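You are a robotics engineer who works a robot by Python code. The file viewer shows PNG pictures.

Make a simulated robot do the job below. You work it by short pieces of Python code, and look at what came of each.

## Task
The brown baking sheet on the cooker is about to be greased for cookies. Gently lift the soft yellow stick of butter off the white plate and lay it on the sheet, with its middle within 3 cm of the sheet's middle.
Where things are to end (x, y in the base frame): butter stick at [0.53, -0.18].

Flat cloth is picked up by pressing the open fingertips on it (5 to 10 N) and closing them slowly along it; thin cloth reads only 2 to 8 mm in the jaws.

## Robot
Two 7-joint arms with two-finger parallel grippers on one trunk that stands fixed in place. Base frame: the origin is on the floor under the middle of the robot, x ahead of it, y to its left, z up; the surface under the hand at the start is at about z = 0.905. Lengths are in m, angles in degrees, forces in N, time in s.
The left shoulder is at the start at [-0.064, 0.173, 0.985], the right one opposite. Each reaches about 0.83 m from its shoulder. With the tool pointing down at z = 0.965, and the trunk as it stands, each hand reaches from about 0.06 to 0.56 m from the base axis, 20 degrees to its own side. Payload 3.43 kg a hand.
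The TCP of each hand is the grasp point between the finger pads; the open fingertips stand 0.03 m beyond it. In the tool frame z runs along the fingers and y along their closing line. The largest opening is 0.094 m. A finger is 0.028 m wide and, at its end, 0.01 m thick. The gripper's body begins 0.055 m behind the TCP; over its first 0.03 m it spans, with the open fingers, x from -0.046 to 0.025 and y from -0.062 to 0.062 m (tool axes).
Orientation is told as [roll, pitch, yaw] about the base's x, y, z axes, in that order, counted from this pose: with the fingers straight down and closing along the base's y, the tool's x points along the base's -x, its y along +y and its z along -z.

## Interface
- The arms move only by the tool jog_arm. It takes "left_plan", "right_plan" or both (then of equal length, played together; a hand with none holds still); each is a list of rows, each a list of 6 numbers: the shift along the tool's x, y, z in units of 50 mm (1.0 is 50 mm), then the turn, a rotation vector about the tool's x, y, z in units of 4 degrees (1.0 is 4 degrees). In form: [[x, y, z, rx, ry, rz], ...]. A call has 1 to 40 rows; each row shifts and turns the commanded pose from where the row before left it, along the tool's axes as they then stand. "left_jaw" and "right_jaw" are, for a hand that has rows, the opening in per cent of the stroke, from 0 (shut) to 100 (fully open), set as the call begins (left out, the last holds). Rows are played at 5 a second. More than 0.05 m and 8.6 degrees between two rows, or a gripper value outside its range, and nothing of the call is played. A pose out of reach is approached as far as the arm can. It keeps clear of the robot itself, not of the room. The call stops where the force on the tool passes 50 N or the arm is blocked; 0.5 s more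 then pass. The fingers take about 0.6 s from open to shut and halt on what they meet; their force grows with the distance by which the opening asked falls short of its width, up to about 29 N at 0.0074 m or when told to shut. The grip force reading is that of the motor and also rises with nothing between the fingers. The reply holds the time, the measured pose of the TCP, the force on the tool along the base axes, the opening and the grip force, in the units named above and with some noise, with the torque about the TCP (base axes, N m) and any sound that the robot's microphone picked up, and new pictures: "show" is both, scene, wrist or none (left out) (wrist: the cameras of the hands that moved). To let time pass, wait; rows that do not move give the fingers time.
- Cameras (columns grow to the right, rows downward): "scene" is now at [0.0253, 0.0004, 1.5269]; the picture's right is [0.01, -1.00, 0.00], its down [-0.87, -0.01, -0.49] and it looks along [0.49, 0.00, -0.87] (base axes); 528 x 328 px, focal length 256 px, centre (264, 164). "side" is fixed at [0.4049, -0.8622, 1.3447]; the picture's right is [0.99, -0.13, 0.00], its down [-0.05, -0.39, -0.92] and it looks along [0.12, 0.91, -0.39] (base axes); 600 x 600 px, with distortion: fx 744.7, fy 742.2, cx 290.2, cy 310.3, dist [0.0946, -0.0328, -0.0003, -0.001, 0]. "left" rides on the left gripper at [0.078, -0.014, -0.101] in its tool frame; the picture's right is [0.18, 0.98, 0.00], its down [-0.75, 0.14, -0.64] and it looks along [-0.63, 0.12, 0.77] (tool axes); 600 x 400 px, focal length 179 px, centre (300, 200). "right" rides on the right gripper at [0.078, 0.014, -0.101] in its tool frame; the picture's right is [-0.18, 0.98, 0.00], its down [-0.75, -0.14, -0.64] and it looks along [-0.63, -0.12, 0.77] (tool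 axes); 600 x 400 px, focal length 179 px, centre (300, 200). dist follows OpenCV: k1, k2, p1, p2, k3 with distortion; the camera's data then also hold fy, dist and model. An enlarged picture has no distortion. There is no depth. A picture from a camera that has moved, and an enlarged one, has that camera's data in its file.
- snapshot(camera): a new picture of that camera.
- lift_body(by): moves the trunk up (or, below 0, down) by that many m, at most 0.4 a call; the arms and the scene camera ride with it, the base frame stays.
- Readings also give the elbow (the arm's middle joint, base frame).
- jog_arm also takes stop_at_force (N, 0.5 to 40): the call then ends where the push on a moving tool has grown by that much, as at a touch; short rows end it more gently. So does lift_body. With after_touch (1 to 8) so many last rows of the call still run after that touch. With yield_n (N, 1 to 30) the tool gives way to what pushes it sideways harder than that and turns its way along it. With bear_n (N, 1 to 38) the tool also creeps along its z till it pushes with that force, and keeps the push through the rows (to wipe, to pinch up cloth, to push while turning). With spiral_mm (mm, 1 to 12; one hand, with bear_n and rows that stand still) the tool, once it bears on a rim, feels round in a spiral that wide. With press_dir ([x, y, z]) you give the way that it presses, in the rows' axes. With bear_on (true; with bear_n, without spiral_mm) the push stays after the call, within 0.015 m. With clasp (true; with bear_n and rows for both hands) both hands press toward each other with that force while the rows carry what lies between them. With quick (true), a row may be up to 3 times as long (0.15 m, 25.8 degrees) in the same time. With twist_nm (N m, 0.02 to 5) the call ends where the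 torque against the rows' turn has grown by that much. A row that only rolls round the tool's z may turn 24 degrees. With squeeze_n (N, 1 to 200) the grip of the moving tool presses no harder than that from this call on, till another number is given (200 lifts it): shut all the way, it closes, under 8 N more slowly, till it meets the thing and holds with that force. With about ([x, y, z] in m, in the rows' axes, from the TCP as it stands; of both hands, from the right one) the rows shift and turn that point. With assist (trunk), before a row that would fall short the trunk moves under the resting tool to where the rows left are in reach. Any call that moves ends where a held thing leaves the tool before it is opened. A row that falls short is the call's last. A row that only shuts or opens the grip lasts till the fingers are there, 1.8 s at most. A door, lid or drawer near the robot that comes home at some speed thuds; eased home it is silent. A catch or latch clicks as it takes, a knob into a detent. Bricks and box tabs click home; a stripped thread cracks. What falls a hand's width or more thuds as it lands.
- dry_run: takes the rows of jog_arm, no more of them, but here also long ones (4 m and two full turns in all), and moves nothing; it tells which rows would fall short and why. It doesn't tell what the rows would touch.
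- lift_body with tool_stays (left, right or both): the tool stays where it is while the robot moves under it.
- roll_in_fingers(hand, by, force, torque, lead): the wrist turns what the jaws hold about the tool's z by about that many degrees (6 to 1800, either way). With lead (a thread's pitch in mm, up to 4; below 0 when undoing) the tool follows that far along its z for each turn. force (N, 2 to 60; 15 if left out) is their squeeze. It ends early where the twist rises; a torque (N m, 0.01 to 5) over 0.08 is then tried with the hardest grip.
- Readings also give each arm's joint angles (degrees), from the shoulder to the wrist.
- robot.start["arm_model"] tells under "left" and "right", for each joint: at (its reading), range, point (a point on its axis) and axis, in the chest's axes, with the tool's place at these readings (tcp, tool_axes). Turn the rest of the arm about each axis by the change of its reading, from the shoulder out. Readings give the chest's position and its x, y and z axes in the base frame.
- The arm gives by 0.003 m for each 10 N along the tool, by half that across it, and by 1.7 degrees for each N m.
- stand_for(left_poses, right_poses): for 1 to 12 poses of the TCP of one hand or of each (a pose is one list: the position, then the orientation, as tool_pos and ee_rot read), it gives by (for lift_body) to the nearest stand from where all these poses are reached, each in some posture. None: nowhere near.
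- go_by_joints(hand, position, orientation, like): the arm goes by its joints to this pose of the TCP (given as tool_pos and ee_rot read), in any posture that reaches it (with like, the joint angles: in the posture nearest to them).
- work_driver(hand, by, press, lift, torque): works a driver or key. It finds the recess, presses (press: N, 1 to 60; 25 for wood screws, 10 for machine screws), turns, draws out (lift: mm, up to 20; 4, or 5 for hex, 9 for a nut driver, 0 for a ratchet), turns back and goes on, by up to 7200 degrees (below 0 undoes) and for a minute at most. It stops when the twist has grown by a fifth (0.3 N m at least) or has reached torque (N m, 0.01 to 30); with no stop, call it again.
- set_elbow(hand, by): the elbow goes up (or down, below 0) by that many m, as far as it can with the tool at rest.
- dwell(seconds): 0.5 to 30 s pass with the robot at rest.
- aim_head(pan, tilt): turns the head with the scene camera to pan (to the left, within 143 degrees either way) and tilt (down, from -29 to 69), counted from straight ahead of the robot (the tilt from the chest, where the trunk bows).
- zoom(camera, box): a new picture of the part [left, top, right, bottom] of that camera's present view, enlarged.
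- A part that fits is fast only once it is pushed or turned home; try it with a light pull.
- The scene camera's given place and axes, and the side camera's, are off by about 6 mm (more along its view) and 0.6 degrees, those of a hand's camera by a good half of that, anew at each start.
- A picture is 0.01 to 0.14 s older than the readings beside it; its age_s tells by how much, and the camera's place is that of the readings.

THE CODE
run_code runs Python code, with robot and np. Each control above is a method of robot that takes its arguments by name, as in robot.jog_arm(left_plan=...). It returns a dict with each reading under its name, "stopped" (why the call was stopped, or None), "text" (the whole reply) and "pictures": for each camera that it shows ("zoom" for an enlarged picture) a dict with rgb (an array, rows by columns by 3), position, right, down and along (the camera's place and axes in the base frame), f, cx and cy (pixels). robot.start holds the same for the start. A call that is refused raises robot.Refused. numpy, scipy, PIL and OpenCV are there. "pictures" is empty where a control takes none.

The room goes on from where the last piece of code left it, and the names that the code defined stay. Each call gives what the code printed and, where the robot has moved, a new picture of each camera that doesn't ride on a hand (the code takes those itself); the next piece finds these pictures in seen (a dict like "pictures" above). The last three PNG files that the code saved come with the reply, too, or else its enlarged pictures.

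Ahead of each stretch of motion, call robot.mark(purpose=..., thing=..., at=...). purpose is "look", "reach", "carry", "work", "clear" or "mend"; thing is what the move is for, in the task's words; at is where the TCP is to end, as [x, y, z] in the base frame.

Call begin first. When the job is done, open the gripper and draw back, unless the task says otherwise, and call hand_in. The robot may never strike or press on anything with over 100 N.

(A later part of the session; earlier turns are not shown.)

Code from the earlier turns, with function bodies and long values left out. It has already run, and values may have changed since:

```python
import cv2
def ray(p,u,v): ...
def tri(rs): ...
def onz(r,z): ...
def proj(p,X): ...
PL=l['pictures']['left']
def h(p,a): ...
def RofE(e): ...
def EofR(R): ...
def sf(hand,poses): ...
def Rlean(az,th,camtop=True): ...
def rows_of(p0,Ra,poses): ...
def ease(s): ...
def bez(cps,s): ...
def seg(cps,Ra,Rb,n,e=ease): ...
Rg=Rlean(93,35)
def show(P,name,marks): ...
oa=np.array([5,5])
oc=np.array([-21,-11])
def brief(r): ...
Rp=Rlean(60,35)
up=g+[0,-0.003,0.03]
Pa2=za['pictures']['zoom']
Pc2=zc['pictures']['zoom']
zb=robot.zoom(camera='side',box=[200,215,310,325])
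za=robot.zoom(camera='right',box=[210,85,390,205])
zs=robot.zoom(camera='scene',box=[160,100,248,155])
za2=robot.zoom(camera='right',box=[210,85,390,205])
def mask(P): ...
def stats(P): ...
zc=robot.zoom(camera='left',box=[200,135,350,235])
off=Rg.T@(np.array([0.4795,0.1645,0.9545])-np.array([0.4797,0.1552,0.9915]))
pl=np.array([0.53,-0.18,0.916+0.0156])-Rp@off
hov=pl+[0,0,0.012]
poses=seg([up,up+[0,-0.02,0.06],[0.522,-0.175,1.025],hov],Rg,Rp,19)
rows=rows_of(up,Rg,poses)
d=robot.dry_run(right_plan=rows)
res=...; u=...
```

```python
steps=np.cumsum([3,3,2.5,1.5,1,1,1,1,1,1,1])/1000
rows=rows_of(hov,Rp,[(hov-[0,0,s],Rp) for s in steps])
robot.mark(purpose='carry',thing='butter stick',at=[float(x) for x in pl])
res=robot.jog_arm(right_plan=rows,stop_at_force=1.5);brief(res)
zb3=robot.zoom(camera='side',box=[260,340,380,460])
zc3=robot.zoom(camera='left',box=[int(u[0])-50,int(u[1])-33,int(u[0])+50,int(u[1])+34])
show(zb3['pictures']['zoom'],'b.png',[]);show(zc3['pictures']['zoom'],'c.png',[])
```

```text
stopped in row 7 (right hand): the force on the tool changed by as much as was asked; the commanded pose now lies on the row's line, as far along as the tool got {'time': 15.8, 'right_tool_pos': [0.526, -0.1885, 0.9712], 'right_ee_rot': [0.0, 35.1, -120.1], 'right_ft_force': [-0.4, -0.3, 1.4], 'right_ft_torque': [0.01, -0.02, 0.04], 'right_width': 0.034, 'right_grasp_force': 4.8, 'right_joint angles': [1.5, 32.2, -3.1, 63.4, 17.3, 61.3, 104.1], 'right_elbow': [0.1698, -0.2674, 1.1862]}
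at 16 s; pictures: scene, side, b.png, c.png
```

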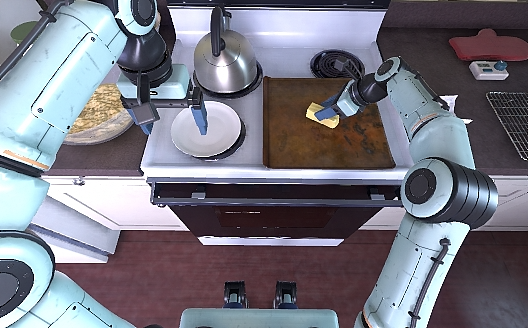

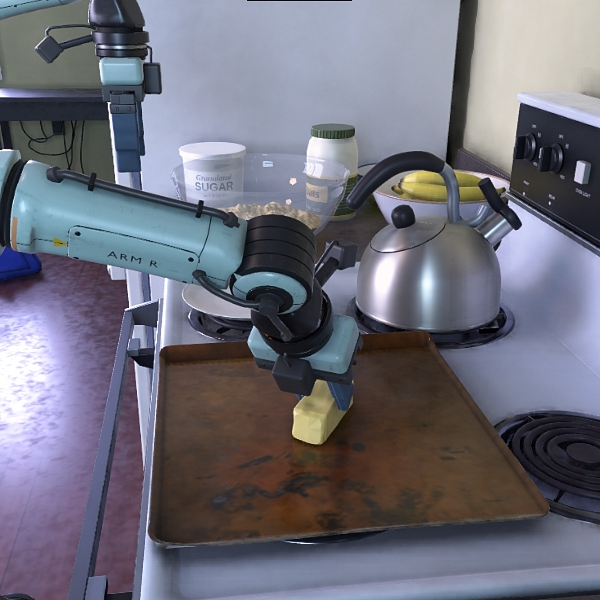

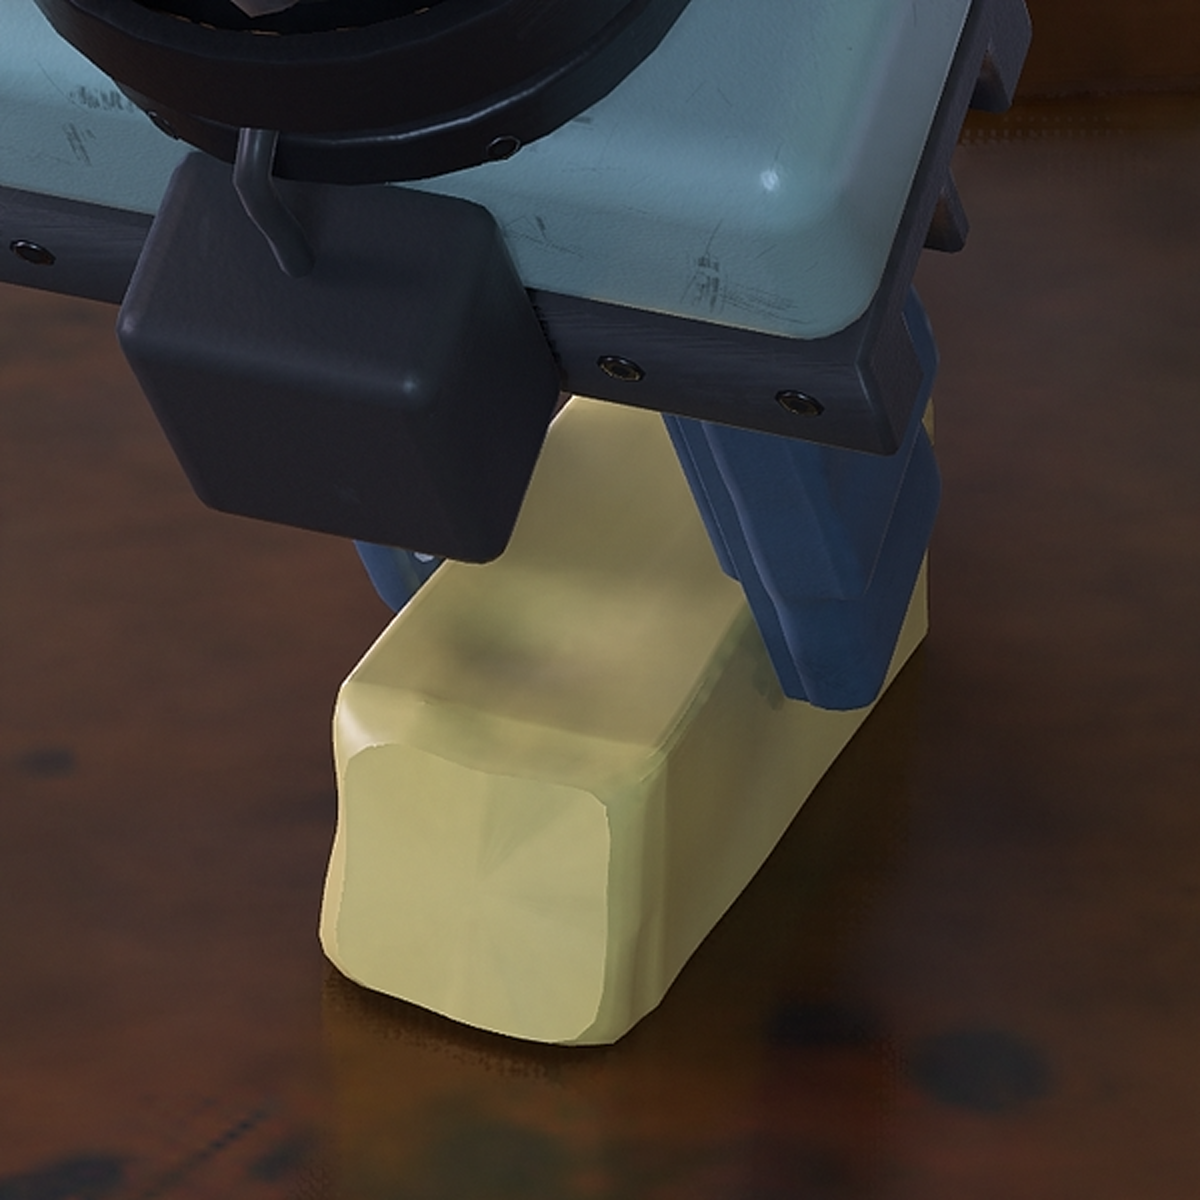

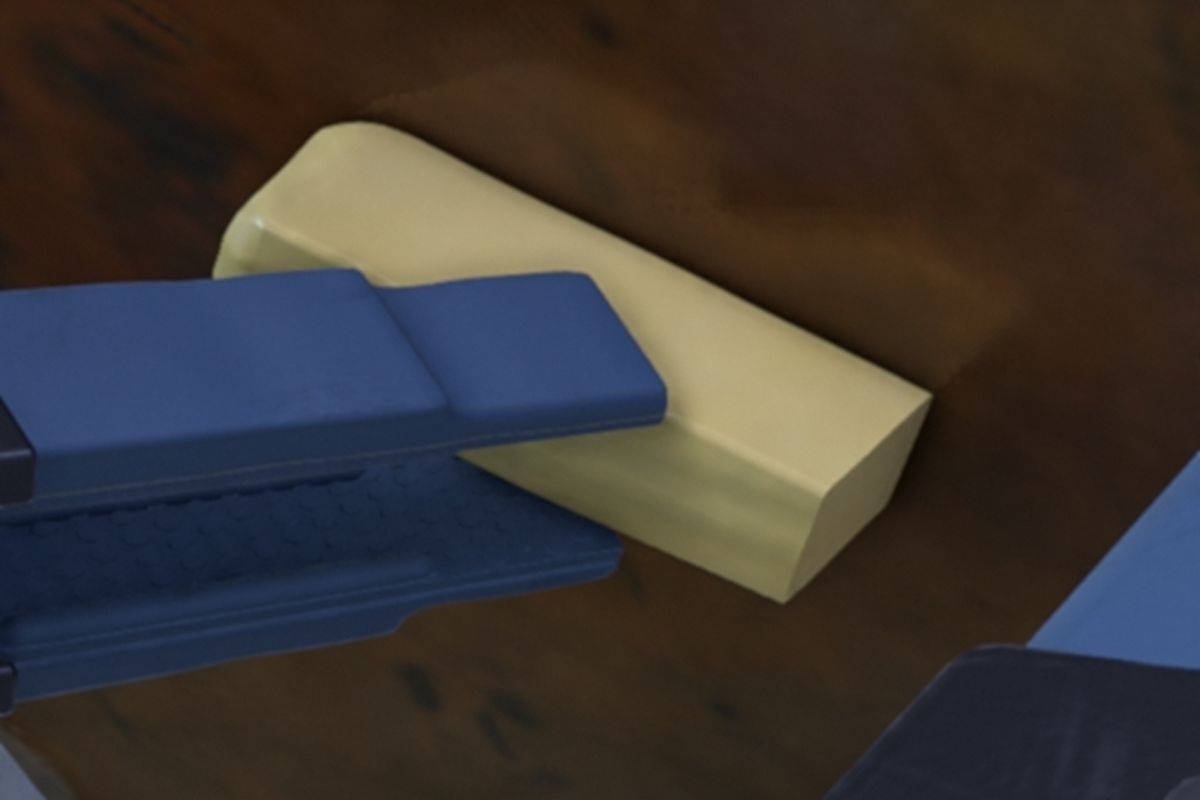

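```python
pc=np.array(res['right_tool_pos']);end=np.array([0.45,-0.23,1.10])
rows=rows_of(pc,Rp,seg([pc,pc-0.04*Rp[:,2]+[0,0,0.04],end],Rp,Rp,8))
d=robot.dry_run(right_plan=rows);print(d['text'])
robot.mark(purpose='clear',thing='butter stick',at=[float(x) for x in end])
res=robot.jog_arm(right_plan=[[0]*6],right_jaw=64);brief(res)
if res['right_width']>0.048 and d['text'].startswith('every'):
    res=robot.jog_arm(right_plan=rows);print(res['text'])
z8=robot.zoom(camera='scene',box=[240,60,420,180])
z9=robot.zoom(camera='side',box=[130,130,570,570])
z10=robot.zoom(camera='side',box=[260,340,380,460])
show(z8['pictures']['zoom'],'a.png',[[0.53,-0.18,0.948]]);show(z9['pictures']['zoom'],'b.png',[[0.53,-0.18,0.948]]);show(z10['pictures']['zoom'],'c.png',[])
```

```text
every row is in reach
None {'time': 16.3, 'right_tool_pos': [0.526, -0.1884, 0.9711], 'right_ee_rot': [0.0, 35.1, -120.1], 'right_ft_force': [0.0, 0.8, 0.1], 'right_mean force': [-0.09, -0.29, 0.02], 'right_ft_torque': [0.01, 0.02, -0.03], 'right_width': 0.0598, 'right_grasp_force': 0.0, 'right_joint angles': [1.5, 32.2, -3.1, 63.4, 17.3, 61.2, 104.1], 'right_elbow': [0.1698, -0.2674, 1.1862]}
time: 18.4
left_tool_pos: [0.3254, 0.1613, 1.1587]
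left_ee_rot: [-0.1, 0.0, 0.1]
left_ft_force: [0.5, -0.2, -1.0]
left_ft_torque: [0.02, -0.01, -0.04]
left_width: 0.0938
left_grasp_force: 0.1
left_joint angles: [-25.8, 7.6, 0.6, 71.7, -22.4, 100.6, 20.6]
left_elbow: [0.0561, 0.2486, 1.2762]
right_tool_pos: [0.4502, -0.2282, 1.099]
right_ee_rot: [0.1, 35.1, -120.1]
right_ft_force: [0.0, -0.5, -0.2]
right_ft_torque: [-0.01, -0.02, 0.0]
right_width: 0.0598
right_grasp_force: 0.2
right_joint angles: [0.6, 15.0, -4.5, 66.5, 15.5, 75.1, 107.6]
right_elbow: [0.0952, -0.2815, 1.2454]
right joints allow a turn about the tool's z of: [70.0, -290.0]
trunk travel left (down, up): [-0.263, 0.073]
chest position: [-0.0934, -0.0001, 0.9887]
chest axes: [[0.9878, 0.0, -0.1558], [0.0, 1.0, 0.0], [0.1558, 0.0, 0.9878]]
head pan, tilt: [0.3, 60.3]
at 18 s; pictures: scene, side, a.png, b.png, c.png
```

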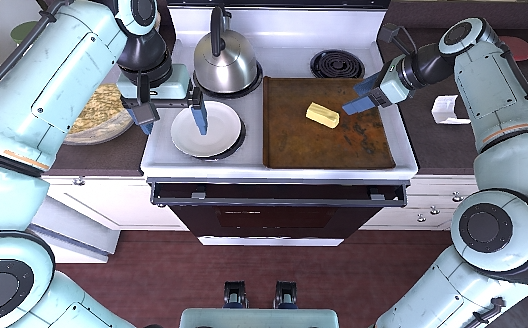

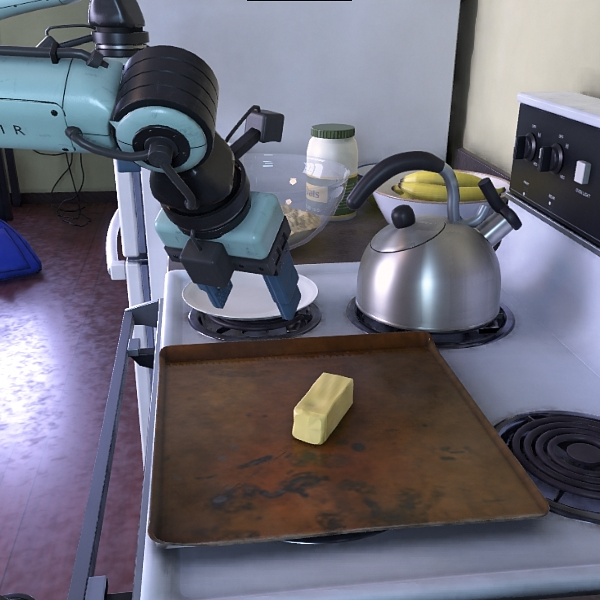

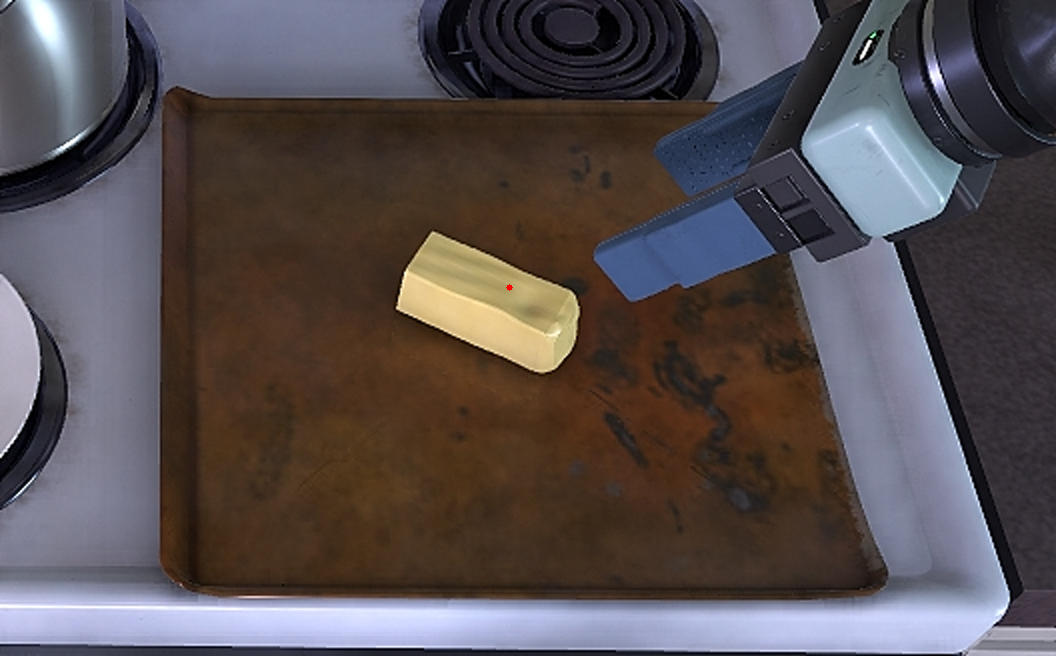

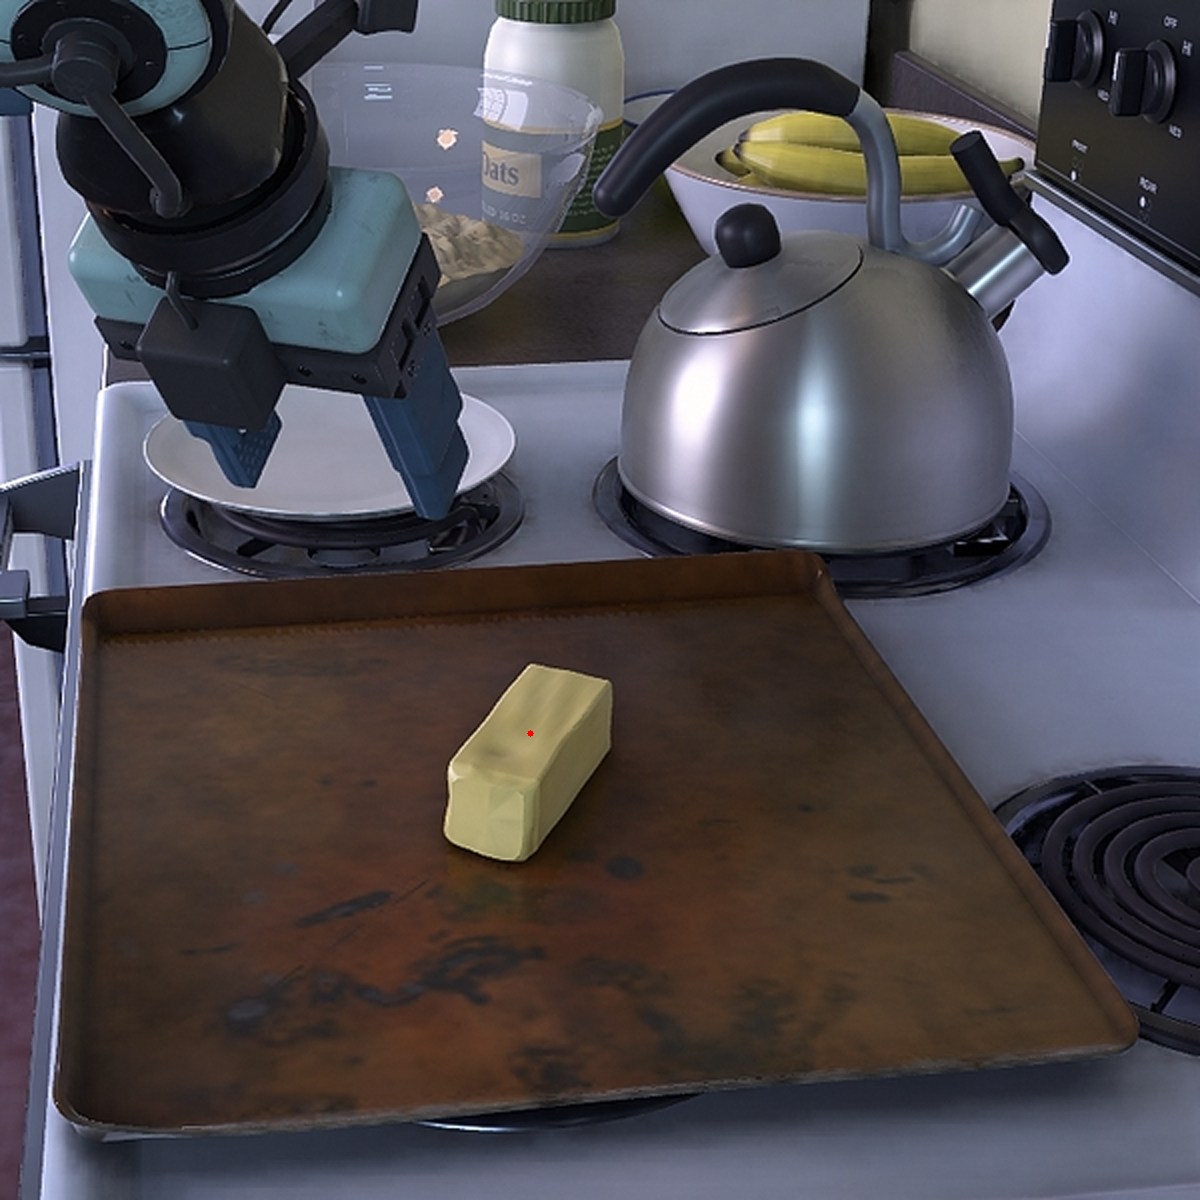

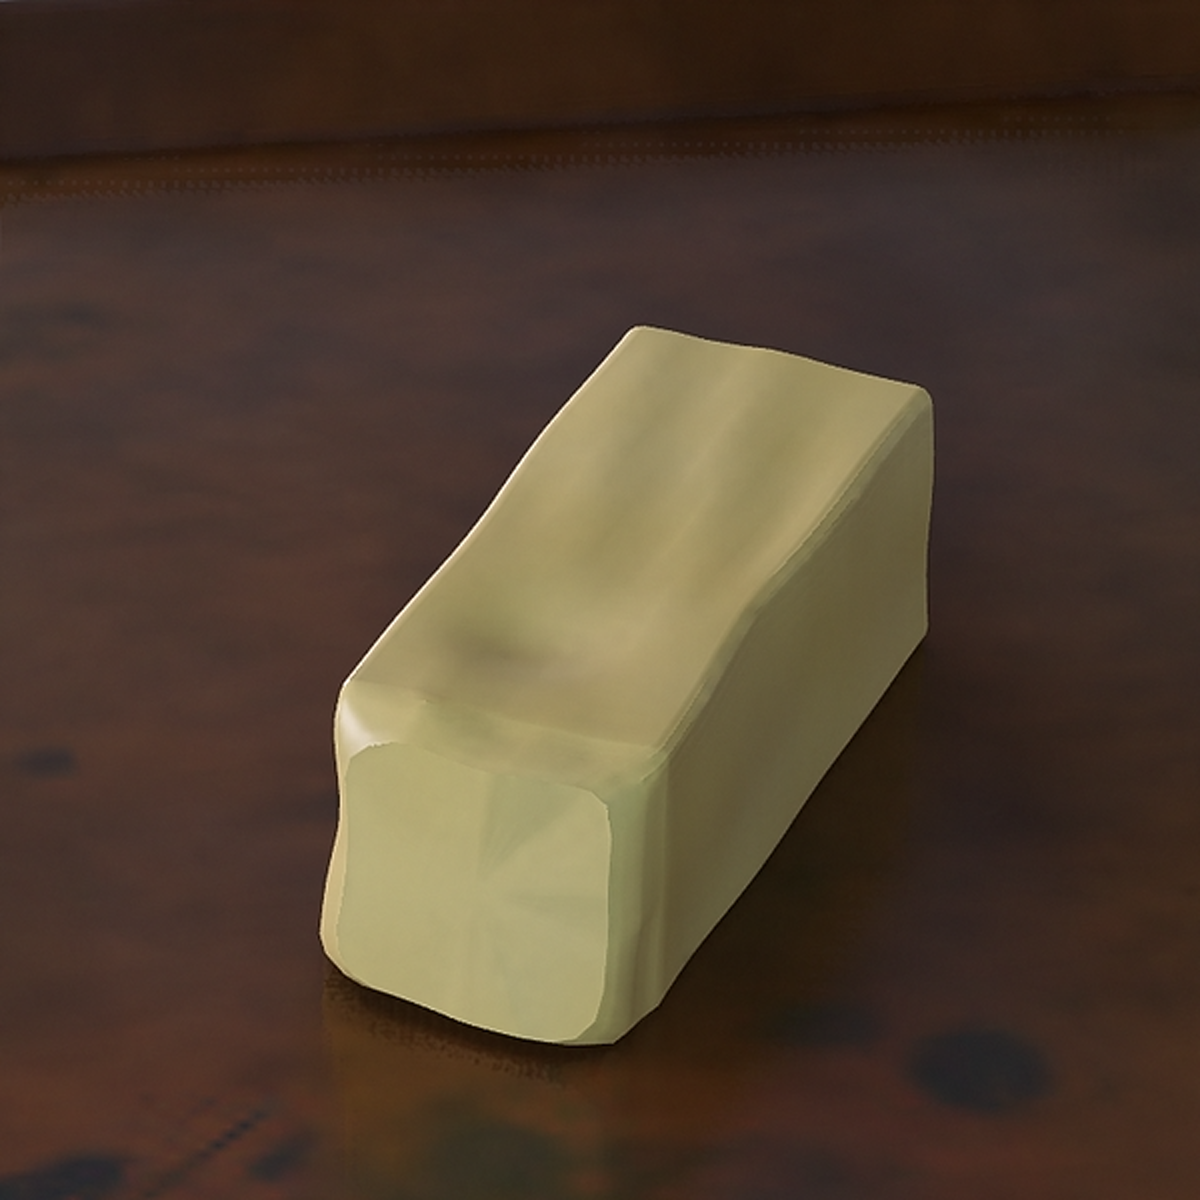

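Request:
hand_in()

```text
Handed in.
```

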